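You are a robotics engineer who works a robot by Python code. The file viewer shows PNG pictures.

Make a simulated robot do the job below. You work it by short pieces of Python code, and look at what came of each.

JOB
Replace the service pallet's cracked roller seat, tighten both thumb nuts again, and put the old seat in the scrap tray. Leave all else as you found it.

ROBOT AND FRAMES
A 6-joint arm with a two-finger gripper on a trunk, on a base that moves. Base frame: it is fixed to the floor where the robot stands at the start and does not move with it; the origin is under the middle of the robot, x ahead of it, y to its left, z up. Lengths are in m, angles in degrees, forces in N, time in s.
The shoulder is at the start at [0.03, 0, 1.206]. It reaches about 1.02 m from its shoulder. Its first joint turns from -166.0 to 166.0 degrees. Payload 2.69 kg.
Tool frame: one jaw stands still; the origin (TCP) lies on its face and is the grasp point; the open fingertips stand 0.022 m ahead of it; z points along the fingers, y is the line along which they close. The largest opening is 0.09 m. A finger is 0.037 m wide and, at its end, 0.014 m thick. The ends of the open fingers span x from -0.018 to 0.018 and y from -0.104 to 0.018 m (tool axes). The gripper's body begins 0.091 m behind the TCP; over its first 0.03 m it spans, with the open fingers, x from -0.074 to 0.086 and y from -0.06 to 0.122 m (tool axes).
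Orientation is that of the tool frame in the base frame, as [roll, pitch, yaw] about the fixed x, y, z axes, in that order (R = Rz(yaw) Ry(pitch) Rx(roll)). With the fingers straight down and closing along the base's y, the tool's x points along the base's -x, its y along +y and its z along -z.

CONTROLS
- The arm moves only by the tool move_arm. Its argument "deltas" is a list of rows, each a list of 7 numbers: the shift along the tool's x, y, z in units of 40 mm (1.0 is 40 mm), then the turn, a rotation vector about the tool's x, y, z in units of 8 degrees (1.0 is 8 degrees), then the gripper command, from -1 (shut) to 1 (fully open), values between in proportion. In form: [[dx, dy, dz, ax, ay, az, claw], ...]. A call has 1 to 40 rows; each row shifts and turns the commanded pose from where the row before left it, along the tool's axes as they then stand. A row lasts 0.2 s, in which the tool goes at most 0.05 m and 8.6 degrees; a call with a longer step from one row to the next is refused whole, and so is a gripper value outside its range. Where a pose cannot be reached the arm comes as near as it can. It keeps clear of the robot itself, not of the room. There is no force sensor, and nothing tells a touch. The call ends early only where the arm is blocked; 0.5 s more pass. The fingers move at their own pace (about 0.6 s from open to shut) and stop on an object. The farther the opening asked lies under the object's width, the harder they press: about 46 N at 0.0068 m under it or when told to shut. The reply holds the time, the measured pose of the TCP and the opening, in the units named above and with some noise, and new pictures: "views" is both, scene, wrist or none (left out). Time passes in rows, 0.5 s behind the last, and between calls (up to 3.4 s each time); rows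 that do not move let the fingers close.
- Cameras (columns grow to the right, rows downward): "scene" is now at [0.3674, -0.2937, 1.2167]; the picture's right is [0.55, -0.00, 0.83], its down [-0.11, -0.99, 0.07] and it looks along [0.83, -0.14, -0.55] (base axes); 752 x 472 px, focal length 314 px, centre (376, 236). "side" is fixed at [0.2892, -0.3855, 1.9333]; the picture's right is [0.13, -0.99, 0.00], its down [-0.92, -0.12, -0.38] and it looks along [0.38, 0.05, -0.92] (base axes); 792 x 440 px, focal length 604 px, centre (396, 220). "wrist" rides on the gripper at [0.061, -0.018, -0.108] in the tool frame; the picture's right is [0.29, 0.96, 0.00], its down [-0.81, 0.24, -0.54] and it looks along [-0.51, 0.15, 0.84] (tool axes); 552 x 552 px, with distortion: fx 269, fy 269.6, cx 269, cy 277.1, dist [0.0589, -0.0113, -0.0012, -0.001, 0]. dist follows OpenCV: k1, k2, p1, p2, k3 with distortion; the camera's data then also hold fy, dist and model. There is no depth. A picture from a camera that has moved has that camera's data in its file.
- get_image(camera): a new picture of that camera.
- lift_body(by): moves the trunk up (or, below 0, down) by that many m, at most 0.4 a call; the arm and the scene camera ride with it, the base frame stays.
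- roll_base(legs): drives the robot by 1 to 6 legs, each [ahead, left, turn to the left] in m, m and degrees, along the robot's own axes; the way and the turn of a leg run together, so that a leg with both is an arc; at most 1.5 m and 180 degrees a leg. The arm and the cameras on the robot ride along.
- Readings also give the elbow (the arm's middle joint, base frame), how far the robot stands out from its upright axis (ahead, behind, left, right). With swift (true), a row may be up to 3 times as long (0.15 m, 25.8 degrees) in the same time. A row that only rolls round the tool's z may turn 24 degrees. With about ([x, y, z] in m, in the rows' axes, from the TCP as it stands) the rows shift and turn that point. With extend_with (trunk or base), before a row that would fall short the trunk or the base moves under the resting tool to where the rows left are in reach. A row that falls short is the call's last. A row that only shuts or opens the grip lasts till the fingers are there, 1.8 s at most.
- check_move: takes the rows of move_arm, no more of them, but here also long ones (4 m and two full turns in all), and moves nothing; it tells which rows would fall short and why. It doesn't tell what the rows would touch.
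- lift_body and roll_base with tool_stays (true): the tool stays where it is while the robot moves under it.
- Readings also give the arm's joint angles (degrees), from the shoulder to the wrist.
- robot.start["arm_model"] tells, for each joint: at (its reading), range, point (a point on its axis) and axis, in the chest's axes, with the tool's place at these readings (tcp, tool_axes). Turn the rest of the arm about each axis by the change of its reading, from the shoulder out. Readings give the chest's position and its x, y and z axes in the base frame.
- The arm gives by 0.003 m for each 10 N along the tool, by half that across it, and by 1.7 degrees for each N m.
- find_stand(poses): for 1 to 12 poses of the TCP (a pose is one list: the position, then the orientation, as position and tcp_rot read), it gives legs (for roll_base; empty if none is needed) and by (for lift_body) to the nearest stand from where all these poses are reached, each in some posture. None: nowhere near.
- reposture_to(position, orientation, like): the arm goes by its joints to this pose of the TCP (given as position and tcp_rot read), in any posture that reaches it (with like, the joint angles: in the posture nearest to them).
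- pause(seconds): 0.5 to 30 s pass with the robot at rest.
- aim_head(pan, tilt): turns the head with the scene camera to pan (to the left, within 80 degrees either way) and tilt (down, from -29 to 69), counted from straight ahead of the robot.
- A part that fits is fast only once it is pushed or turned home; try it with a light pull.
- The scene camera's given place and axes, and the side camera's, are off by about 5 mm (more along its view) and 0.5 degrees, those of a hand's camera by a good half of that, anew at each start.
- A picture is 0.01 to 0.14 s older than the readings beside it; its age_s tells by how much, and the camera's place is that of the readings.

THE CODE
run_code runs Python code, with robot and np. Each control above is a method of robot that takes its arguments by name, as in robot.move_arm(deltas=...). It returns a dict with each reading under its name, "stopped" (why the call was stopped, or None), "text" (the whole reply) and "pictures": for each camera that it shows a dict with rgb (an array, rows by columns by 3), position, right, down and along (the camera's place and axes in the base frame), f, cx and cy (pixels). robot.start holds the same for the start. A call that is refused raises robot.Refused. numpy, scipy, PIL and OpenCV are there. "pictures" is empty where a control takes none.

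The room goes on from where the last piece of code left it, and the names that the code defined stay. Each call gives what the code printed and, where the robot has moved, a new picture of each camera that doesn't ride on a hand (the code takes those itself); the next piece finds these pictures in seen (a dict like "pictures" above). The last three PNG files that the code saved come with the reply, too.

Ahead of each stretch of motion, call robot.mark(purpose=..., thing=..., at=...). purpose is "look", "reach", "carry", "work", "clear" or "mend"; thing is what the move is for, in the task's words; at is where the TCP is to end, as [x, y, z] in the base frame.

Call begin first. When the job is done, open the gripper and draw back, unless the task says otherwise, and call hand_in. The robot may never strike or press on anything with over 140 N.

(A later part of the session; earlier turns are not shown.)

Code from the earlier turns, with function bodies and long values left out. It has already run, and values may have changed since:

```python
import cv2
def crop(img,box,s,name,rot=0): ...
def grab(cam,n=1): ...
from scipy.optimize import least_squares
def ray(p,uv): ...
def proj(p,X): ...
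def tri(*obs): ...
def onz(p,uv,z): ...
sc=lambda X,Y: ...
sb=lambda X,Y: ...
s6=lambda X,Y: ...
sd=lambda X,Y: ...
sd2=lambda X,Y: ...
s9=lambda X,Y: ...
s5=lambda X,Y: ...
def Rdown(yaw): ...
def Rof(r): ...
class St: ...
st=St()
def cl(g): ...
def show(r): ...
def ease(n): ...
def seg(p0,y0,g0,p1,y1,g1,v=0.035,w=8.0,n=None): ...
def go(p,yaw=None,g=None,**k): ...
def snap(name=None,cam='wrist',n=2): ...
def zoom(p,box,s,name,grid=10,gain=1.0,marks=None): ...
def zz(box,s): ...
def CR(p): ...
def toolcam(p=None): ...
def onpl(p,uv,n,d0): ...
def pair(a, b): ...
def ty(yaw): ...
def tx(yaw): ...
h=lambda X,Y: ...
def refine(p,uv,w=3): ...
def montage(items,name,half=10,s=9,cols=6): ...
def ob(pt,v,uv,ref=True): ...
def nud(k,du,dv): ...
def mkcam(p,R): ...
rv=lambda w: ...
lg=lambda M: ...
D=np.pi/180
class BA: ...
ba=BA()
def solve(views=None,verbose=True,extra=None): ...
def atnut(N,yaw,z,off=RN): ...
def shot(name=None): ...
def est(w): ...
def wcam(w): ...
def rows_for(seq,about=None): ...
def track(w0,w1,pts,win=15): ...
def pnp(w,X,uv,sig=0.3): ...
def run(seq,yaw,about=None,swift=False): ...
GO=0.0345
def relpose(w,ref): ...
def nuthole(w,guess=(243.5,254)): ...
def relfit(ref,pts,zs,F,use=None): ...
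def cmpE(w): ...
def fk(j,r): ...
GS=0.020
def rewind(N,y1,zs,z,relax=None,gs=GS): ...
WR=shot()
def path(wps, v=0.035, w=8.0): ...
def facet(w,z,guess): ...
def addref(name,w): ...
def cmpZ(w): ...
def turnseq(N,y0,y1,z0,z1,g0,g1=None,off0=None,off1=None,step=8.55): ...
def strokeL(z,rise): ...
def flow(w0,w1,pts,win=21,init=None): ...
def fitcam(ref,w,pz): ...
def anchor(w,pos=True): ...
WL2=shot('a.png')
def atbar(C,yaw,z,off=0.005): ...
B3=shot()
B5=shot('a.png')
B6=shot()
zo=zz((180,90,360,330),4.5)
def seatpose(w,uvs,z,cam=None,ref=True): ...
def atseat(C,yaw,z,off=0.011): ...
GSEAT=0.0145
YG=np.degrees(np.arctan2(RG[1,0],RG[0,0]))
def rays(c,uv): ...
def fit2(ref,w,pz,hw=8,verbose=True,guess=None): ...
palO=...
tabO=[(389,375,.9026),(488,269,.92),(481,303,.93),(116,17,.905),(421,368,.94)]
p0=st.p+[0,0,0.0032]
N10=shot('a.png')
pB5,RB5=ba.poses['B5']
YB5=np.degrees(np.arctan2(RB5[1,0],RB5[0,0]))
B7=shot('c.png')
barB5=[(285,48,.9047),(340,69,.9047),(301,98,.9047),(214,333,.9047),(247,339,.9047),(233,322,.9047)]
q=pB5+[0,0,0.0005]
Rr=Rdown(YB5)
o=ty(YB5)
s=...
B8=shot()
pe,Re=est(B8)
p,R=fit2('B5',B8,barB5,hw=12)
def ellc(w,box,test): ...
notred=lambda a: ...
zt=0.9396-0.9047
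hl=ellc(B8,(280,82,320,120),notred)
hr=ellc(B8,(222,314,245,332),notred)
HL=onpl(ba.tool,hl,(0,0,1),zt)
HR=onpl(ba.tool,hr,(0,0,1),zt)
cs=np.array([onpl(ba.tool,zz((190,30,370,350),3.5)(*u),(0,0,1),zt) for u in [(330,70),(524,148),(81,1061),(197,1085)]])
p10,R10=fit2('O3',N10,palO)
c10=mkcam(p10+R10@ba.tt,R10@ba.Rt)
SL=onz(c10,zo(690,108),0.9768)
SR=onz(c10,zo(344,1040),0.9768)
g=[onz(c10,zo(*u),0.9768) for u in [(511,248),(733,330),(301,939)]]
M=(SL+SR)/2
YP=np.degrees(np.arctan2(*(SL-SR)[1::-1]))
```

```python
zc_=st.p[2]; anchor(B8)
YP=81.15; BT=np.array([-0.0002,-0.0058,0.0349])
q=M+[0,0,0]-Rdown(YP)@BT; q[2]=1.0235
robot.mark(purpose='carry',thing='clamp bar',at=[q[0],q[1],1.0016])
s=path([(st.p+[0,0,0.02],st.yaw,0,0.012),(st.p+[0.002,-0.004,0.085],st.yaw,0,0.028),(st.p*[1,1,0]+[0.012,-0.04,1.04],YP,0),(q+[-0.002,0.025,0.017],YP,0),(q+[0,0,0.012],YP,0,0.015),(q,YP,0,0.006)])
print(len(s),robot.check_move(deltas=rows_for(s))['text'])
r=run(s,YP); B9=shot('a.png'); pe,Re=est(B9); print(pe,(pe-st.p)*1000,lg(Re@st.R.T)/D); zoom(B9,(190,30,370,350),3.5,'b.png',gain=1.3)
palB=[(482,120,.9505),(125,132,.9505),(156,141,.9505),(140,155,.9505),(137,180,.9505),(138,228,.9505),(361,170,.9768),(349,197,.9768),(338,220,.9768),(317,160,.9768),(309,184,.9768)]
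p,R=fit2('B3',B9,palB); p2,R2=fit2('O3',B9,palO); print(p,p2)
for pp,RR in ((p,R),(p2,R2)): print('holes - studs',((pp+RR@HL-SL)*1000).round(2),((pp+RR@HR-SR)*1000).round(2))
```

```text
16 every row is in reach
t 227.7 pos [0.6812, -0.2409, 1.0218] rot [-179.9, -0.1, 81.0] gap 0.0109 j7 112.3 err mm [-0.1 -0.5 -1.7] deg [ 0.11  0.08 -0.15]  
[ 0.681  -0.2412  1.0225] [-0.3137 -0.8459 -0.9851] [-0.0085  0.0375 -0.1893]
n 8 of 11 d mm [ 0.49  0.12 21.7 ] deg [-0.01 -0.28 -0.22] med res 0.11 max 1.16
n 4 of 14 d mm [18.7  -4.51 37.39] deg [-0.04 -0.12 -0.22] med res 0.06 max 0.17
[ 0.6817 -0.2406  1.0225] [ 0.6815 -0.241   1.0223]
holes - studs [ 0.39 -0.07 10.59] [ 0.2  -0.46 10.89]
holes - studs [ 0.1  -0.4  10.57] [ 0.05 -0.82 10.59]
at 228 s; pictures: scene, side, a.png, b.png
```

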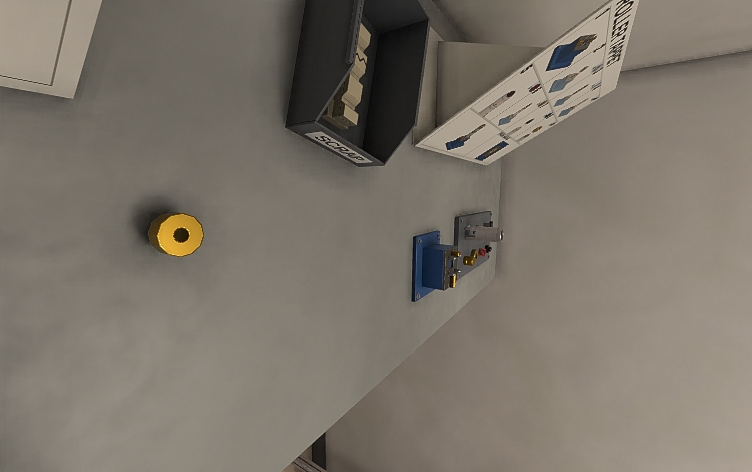

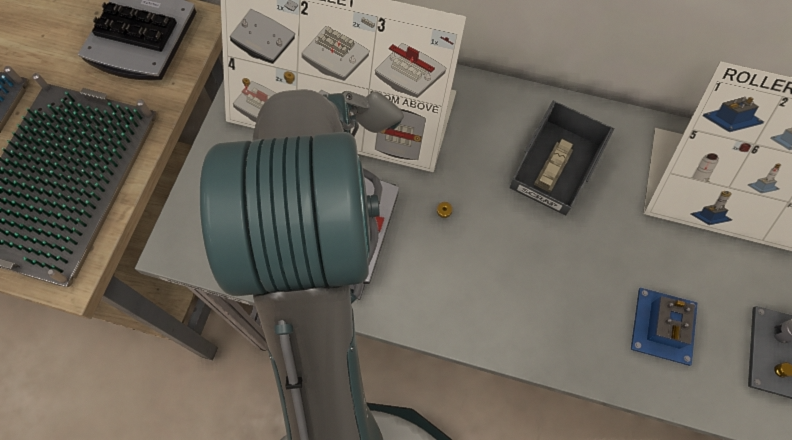

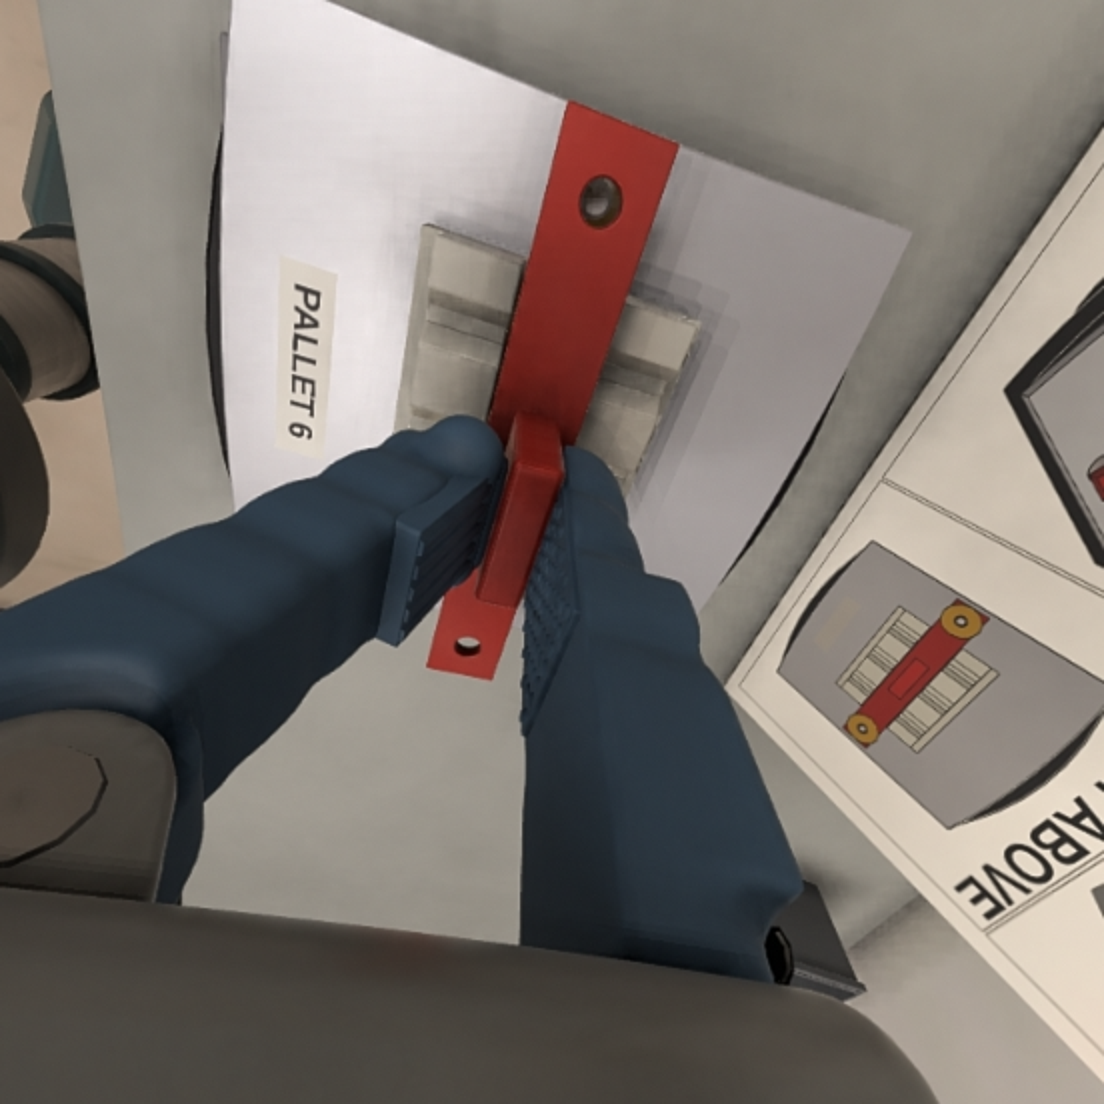

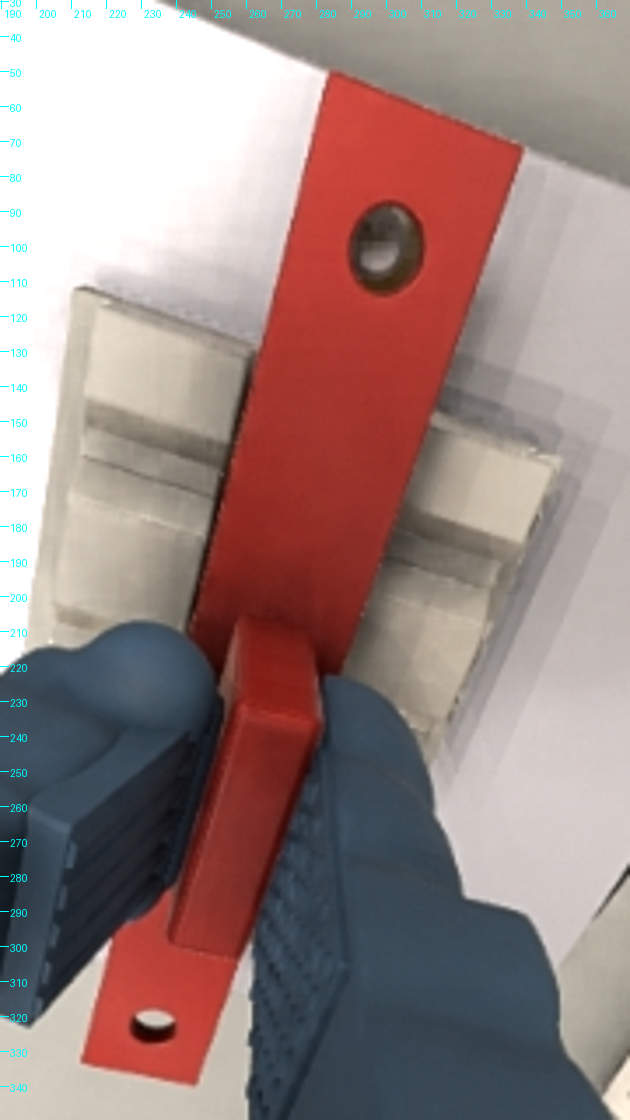

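```python
st.p=(p+p2)/2; x0=st.p+[-0.0002,0.0004,0]
s=[(np.array([x0[0],x0[1],z_]),st.R,0) for z_ in (1.021,1.019,1.017,1.015,1.013,1.0115)]
r=run(s,YP); B10=shot(); pe,Re=est(B10); print(pe,(pe-st.p)*1000); p,R=fit2('B3',B10,palB)
fl=flow(B9,B10,[(284,50),(339,72),(213,333),(246,339)],9); print(fl); zoom(B10,(190,30,370,350),3.5,'a.png',gain=1.3)
assert p[2]<1.014 and np.nanmax(np.abs(fl[:2,:2]))<1.5
s=[(np.array([x0[0],x0[1],z_]),st.R,0) for z_ in (1.009,1.0065,1.004,1.002,1.0005,0.9995)]
r=run(s,YP); B11=shot('b.png'); pe,Re=est(B11); print(pe,(pe-st.p)*1000); p,R=fit2('B3',B11,palB); zoom(B11,(190,30,370,350),3.5,'c.png',gain=1.3)
print(flow(B9,B11,[(284,50),(339,72),(213,333),(246,339)],9))
```

```text
t 229.1 pos [0.6816, -0.2403, 1.0113] rot [-179.9, -0.1, 81.0] gap 0.0109 j7 112.3 err mm [ 0.2  0.1 -0.2] deg [ 0.11  0.08 -0.15]  
[ 0.6815 -0.2407  1.0115] [ 0.1051 -0.3144 -0.002 ]
n 10 of 11 d mm [ 0.38  0.31 10.96] deg [-0.1  -0.4  -0.25] med res 0.1 max 0.36
[[-0.4179 -0.0986  0.6726]
 [ 0.4482  0.049   0.7486]
 [ 0.0334 -0.0585  0.9989]
 [-0.0119  0.0187  0.9995]]
t 230.5 pos [0.6819, -0.2403, 1.0007] rot [180.0, -0.1, 81.0] gap 0.0109 j7 112.4 err mm [0.5 0.1 1.2] deg [ 0.1  -0.02 -0.15]  
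[ 0.6813 -0.2404  1.0019] [-0.0377 -0.0638  2.4111]
n 10 of 11 d mm [0.53 0.06 1.22] deg [ 0.03 -0.43 -0.25] med res 0.09 max 0.35
[[-1.455   4.6733  0.6722]
 [ 0.1205  0.143   0.6287]
 [ 0.0891 -0.0096  0.9975]
 [-0.029   0.0143  0.9992]]
at 231 s; pictures: scene, side, a.png, b.png, c.png
```

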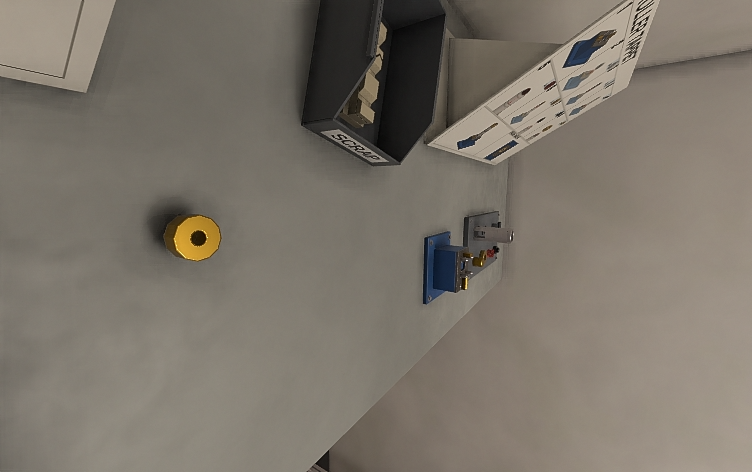

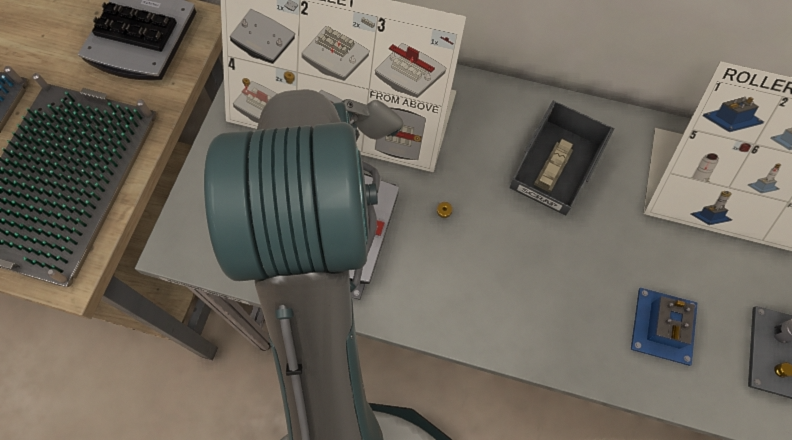

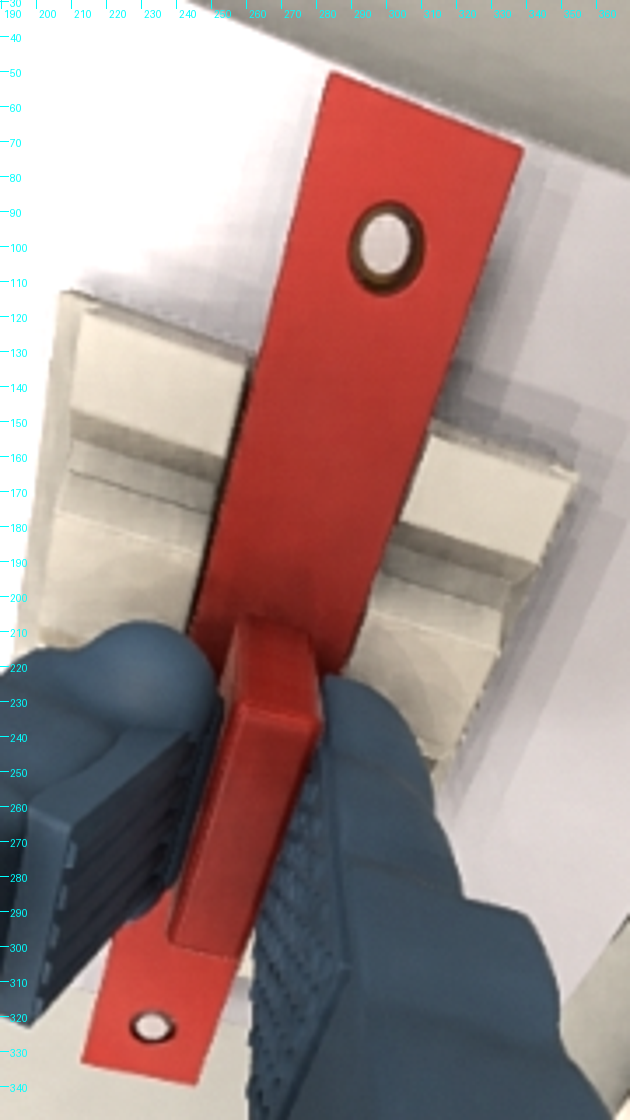

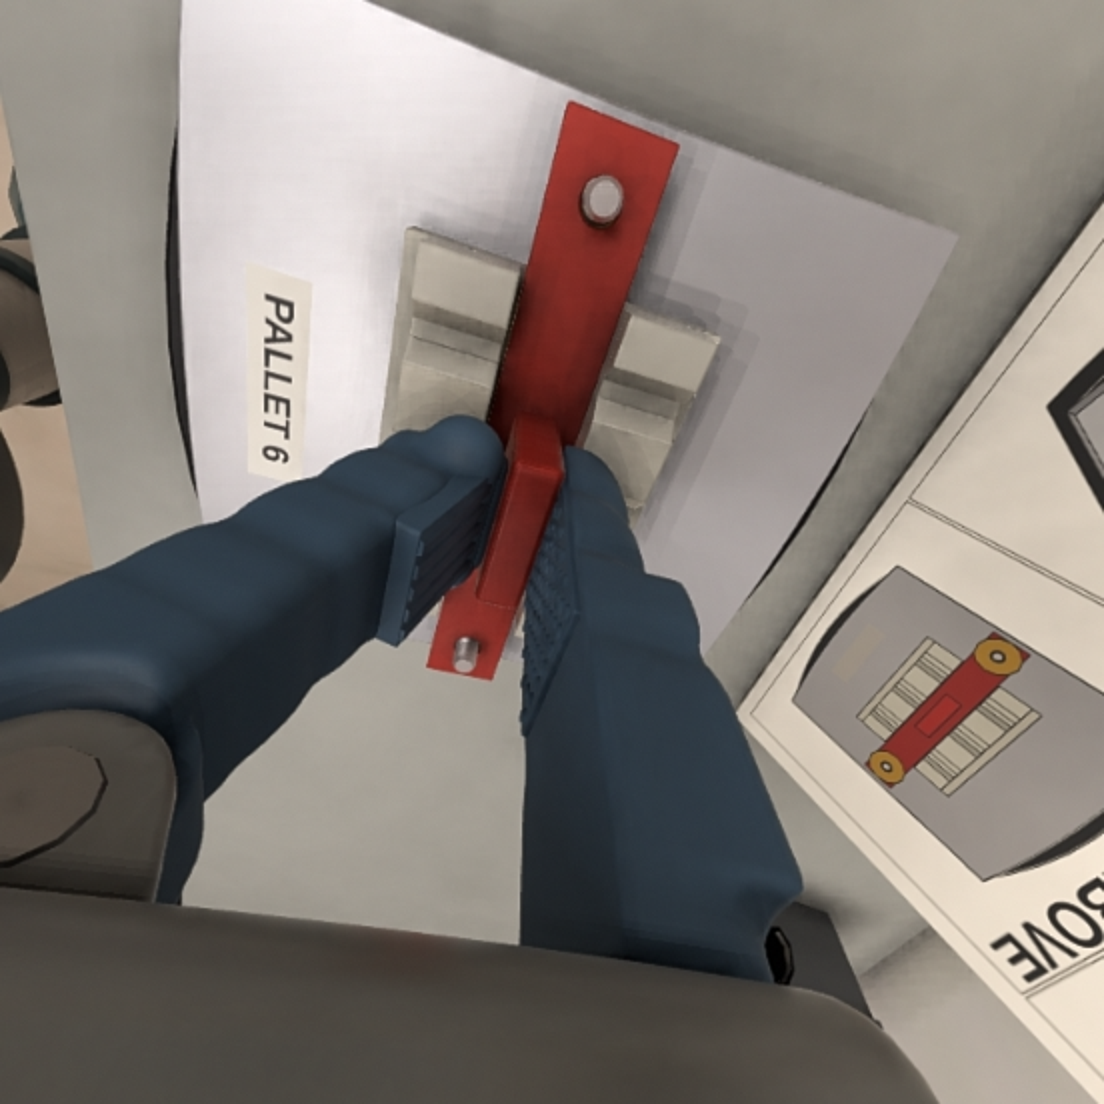

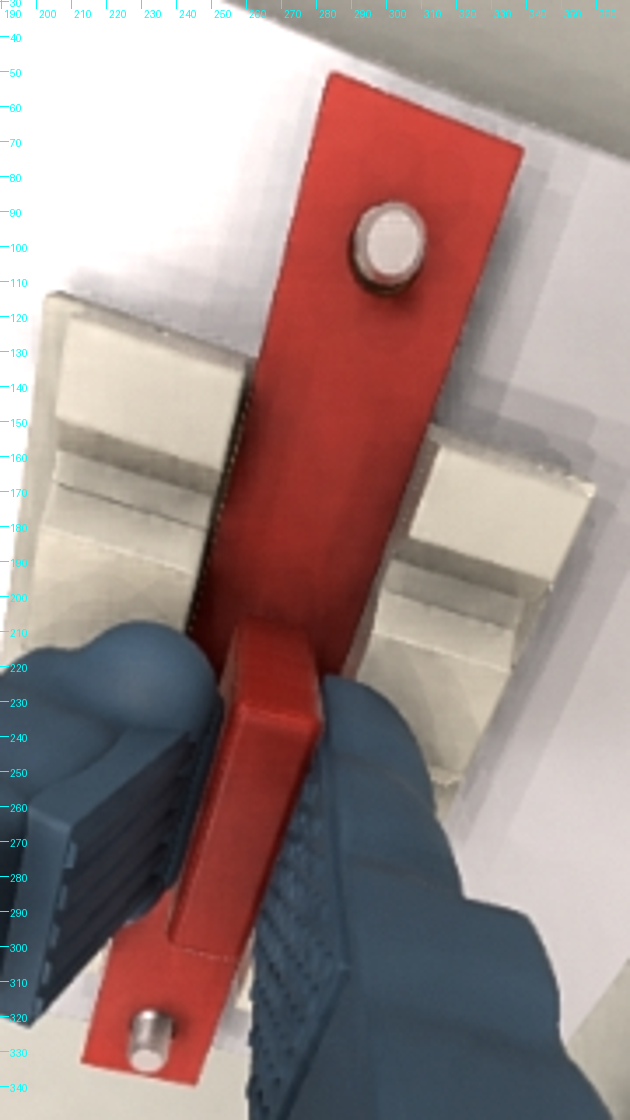

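```python
robot.mark(purpose='clear',thing='clamp bar',at=[st.p[0],st.p[1],1.04])
p0=st.p+[0,0,0.002]; Rr=st.R; o=0.0035*ty(YP)
s=[(p0,Rr,0),(p0,Rr,0),(p0,Rr,0.022),(p0+o*0.8+[0,0,0.002],Rr,0.022),(p0+o+[0,0,0.012],Rr,0.022),(p0+o+[0,0,0.029],Rr,0.024),(p0+o+[0,0,0.038],Rr,0.026)]
r=run(s,st.yaw); B12=shot('a.png'); pe,Re=est(B12); print(pe,(pe-st.p)*1000); anchor(B12)
PLn=np.array([0.7479,-0.0362,0.9227]); YPL=365
q=atnut(PLn,YPL,0.962,0.0172)
robot.mark(purpose='reach',thing='left thumb nut',at=atnut(PLn,YPL,0.9307).tolist())
s=path([(st.p+[0.003,0.02,0.012],st.yaw+30,0.03),(q*[1,1,0]+[-0.008,-0.015,1.045],YPL-50,GO),(q,YPL,GO,0.022)],v=0.03,w=16)
print(len(s),robot.check_move(deltas=rows_for(s))['text'])
r=run(s,YPL,swift=True); L1=shot('b.png'); pe,Re=est(L1); print(pe,(pe-st.p)*1000,lg(Re@st.R.T)/D)
uv=nuthole(L1,proj(wcam(L1),PLn))[0]; print(uv,onz(wcam(L1),uv,0.9227),facet(L1,0.9227,uv))
```

```text
t 232.6 pos [0.6855, -0.2403, 1.0398] rot [-179.9, 0.0, 80.9] gap 0.026 j7 112.2 err mm [0.7 0.6 0.3] deg [ 0.02  0.1  -0.25]  
[ 0.6854 -0.2412  1.0404] [ 0.5354 -0.2693  0.9193]
21 every row is in reach
t 237.4 pos [0.7485, -0.0533, 0.9596] rot [179.9, -0.1, 5.5] gap 0.0336 j7 -155.9 err mm [-0.9  0.  -2.4] deg [-0.09 -0.11  0.5 ]  
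[ 0.749  -0.0526  0.9601] [-0.4304  0.7795 -1.9206] [-0.0994 -0.0358  0.3513]
[242.6548 223.65  ] [ 0.7519 -0.0354  0.9227] (np.float64(18.983485946609644), np.float64(0.012625880532522846), np.float64(5.799598251272941e-05))
at 237 s; pictures: scene, side, a.png, b.png
```

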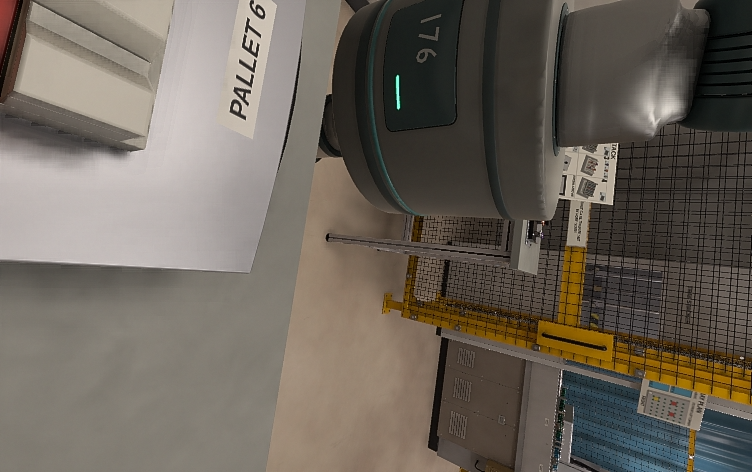

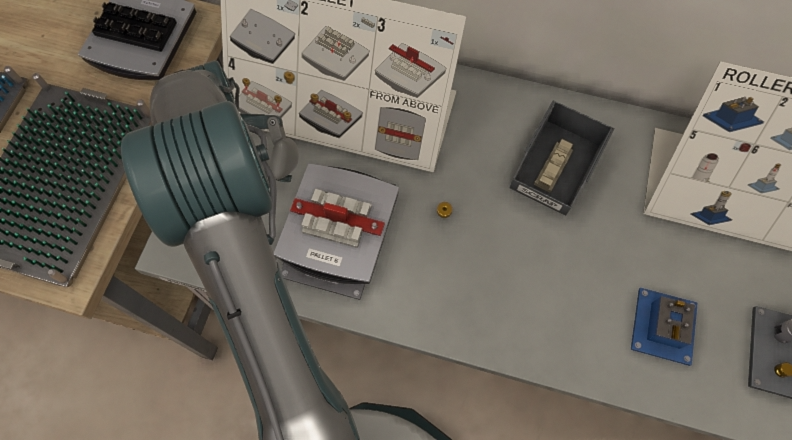

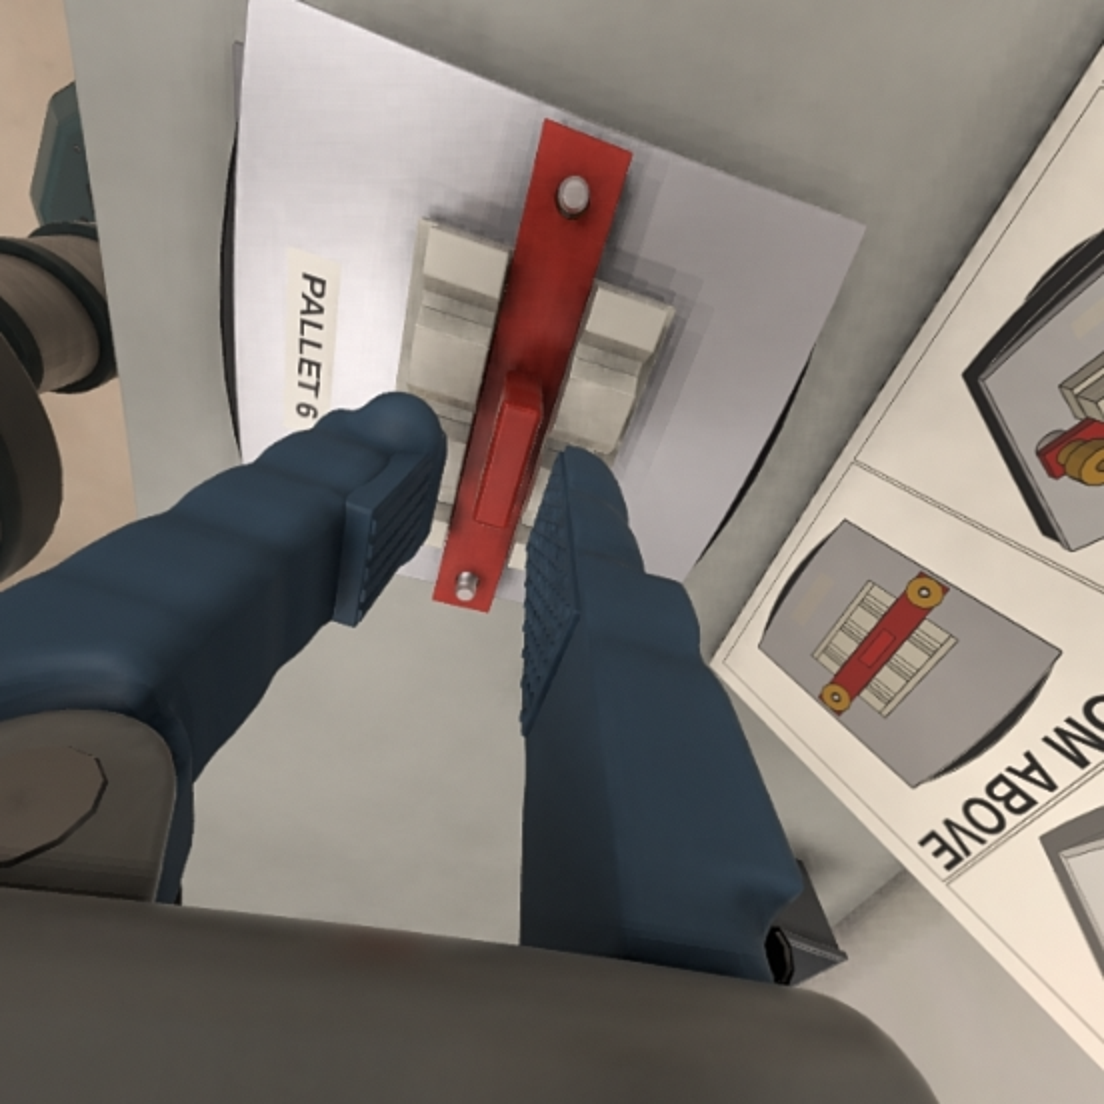

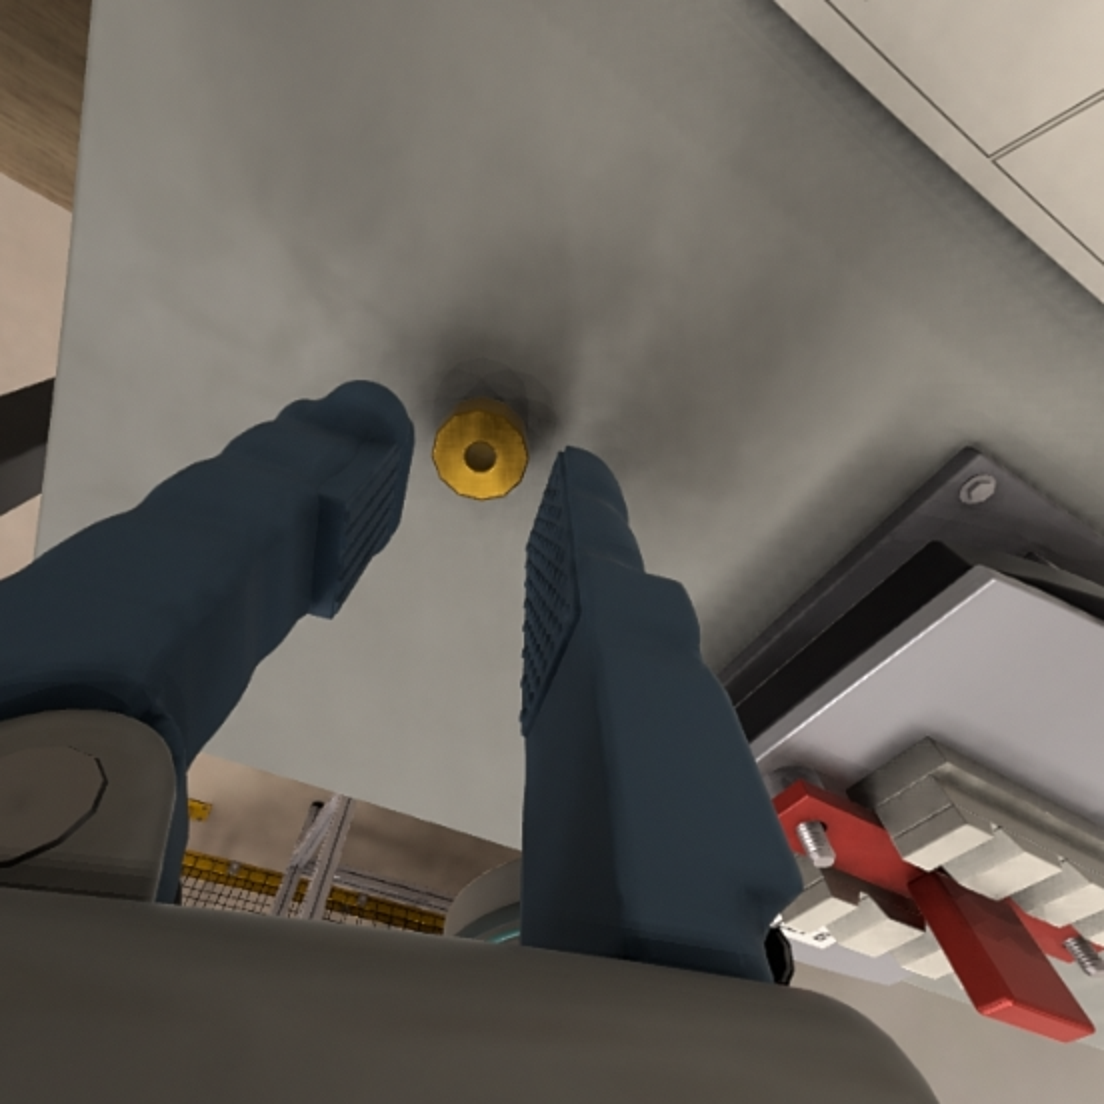

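```python
from scipy.ndimage import map_coordinates as mc
def nutfit(w,z,guess,cam=None):
    c=cam or wcam(w); C=onz(c,guess,z); a=w['rgb'].astype(np.float32); Y=a[...,0]+a[...,1]-2*a[...,2]
    th=np.arange(0,360,2.0); rs=np.arange(0.0113,0.0150,0.0001)
    for it in range(3):
        out=[]
        for t in th:
            u=proj(c,C+np.outer(rs,[np.cos(t*D),np.sin(t*D),0])); gq=-np.gradient(mc(Y,[u[:,1],u[:,0]],order=1)); gq=np.clip(gq-0.5*gq.max(),0,None); out.append((gq@rs)/(gq.sum()+1e-9))
        out=np.array(out); A=np.stack([np.ones_like(th)]+[f(k*th*D) for k in(1,12) for f in(np.cos,np.sin)],1)
        x=least_squares(lambda x:(A@x-out)*1e4,np.r_[0.013,np.zeros(4)],loss='soft_l1').x; C=C+[x[1],x[2],0]
    return C,round((np.degrees(np.arctan2(x[4],x[3]))/12+15)%30,1),round(x[0],5),proj(c,C).round(2)
print(nutfit(WR,0.9963,(243.3,256.5)),nuthole(WR)[0]); print(nutfit(WL2,0.9227,(243.5,224)))
C,fa,rad,uv=nutfit(L1,0.9227,(239.5,227.5)); print(C,fa,rad,uv)
anchor(L1); PLn=C; YPL=360+fa; z=0.9305; Rr=Rdown(YPL)
assert abs(fa-5)<4
s=[(atnut(PLn,YPL,z_,o),Rr,g) for z_,o,g in [(0.955,0.017,GO),(0.946,0.017,GO),(0.938,0.0168,GO),(0.933,0.016,GO),(z,0.0145,GO),(z,0.0132,0.030),(z,0.0132,0.030)]]
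r=run(s,YPL); L2=shot(); pe,Re=est(L2); print(pe,(pe-st.p)*1000,lg(Re@st.R.T)/D,nutfit(L2,0.9227,(243,256))); zoom(L2,(160,170,330,320),7,'b.png',gain=1.3)
```

```text
(array([ 0.6648, -0.306 ,  0.9963]), np.float64(22.3), np.float64(0.01303), array([243.27, 257.18])) [243.2638 256.5079]
(array([ 0.7487, -0.035 ,  0.9227]), np.float64(5.5), np.float64(0.01332), array([243.21, 224.18]))
[ 0.7489 -0.0347  0.9227] 5.0 0.01334 [239.67 227.8 ]
t 239.2 pos [0.7508, -0.0486, 0.9309] rot [-180.0, 0.1, 4.9] gap 0.0296 j7 -155.3 err mm [ 0.8 -0.8  0.4] deg [-0.01  0.1  -0.1 ]  
[ 0.7496 -0.0482  0.9313] [-0.3818 -0.3944  0.8024] [-0.0004  0.1693 -0.1295] (array([ 0.7487, -0.0344,  0.9227]), np.float64(4.5), np.float64(0.01324), array([241.96, 255.09]))
at 239 s; pictures: scene, side, b.png
```

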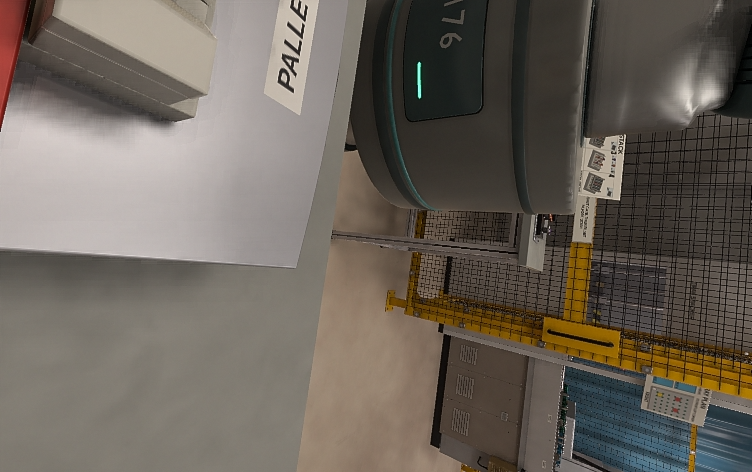

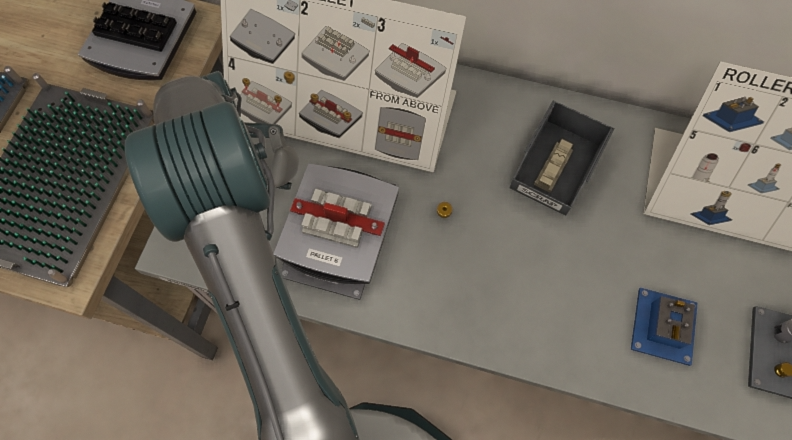

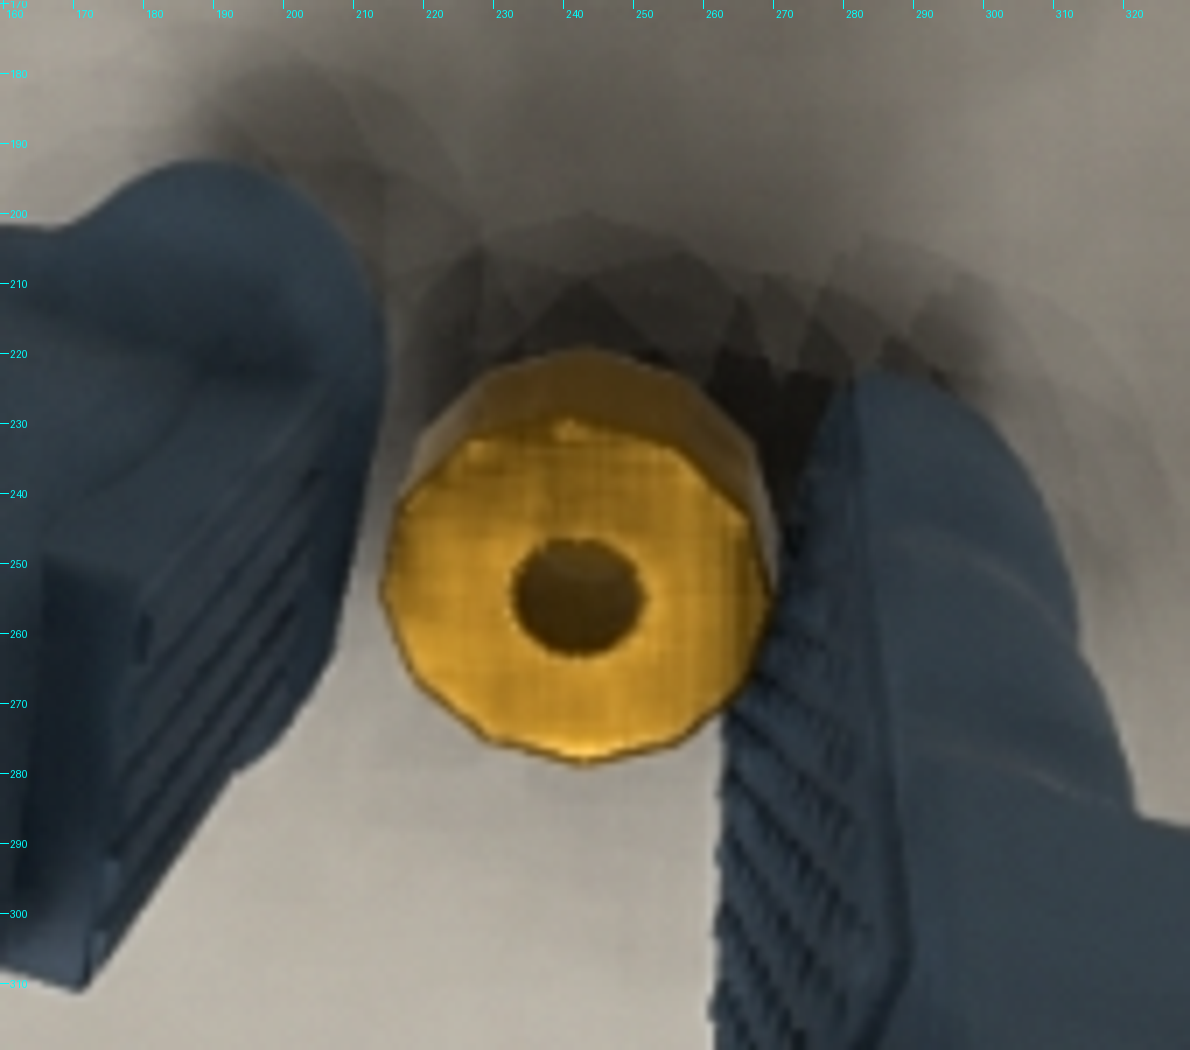

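```python
q=st.p-0.0006*ty(YPL)+[0,0,-0.001]
r=run([(q,st.R,0.028),(q,st.R,0.028),(q,st.R,GS)],YPL)
L3=shot(); pe,Re=est(L3); nf=nutfit(L3,0.9227,(243,256)); NTL=Re.T@(nf[0]-pe); print(pe,nf,NTL)
assert 0.024<r['finger_gap']<0.028
c12=wcam(B12); SL2=onz(c12,h(573,194),0.9768); SR2=onz(c12,h(465,592),0.9768); print(SL2,SR2,SL,SR)
SLm=(SL+SL2)/2
YS0=366; Rr=Rdown(YS0)
q=SLm-Rr@NTL; q[2]=0.9768+0.024+NTL[2]+0.012; print(q)
robot.mark(purpose='carry',thing='left thumb nut',at=[q[0],q[1],1.005])
zc_=st.p[2]; anchor(L3); st.p[2]=zc_+0.0005
s=path([(st.p+[0,0,0.015],st.yaw,GS,0.012),(st.p+[-0.005,-0.008,0.085],YS0,GS,0.028),(q+[0.015,0.04,0.012],YS0,GS),(q+[0,0,0.008],YS0,GS,0.02),(q,YS0,GS,0.006)])
print(len(s),robot.check_move(deltas=rows_for(s))['text'])
r=run(s,YS0); L4=shot('a.png'); pe,Re=est(L4); print(pe,(pe-st.p)*1000,lg(Re@st.R.T)/D); zoom(L4,(190,170,330,300),8,'b.png',gain=1.3,marks=proj(wcam(L4),[SLm,SLm-[0,0,0.0101]]))
```

```text
t 240.0 pos [0.7496, -0.0484, 0.9295] rot [179.9, 0.2, 4.8] gap 0.026 j7 -155.3 err mm [-0.4 -1.2  0. ] deg [-0.12  0.19 -0.2 ]  
[ 0.7494 -0.0476  0.9302] (array([ 0.7486, -0.0346,  0.9227]), np.float64(4.7), np.float64(0.01324), array([243.31, 256.51])) [ 0.0004 -0.0131  0.0074]
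[ 0.6853 -0.1726  0.9768] [ 0.6646 -0.3055  0.9768] [ 0.686  -0.1732  0.9768] [ 0.665  -0.3062  0.9768]
[ 0.6866 -0.186   1.0202]
12 every row is in reach
t 242.9 pos [0.6864, -0.1855, 1.0198] rot [179.9, 0.4, 5.8] gap 0.026 j7 -166.1 err mm [-0.2  0.5 -0.4] deg [-0.14  0.39 -0.2 ]  
[ 0.6863 -0.1848  1.0198] [-0.3375  1.1255 -0.4844] [-0.1383  0.3073 -0.2862]
at 243 s; pictures: scene, side, a.png, b.png
```

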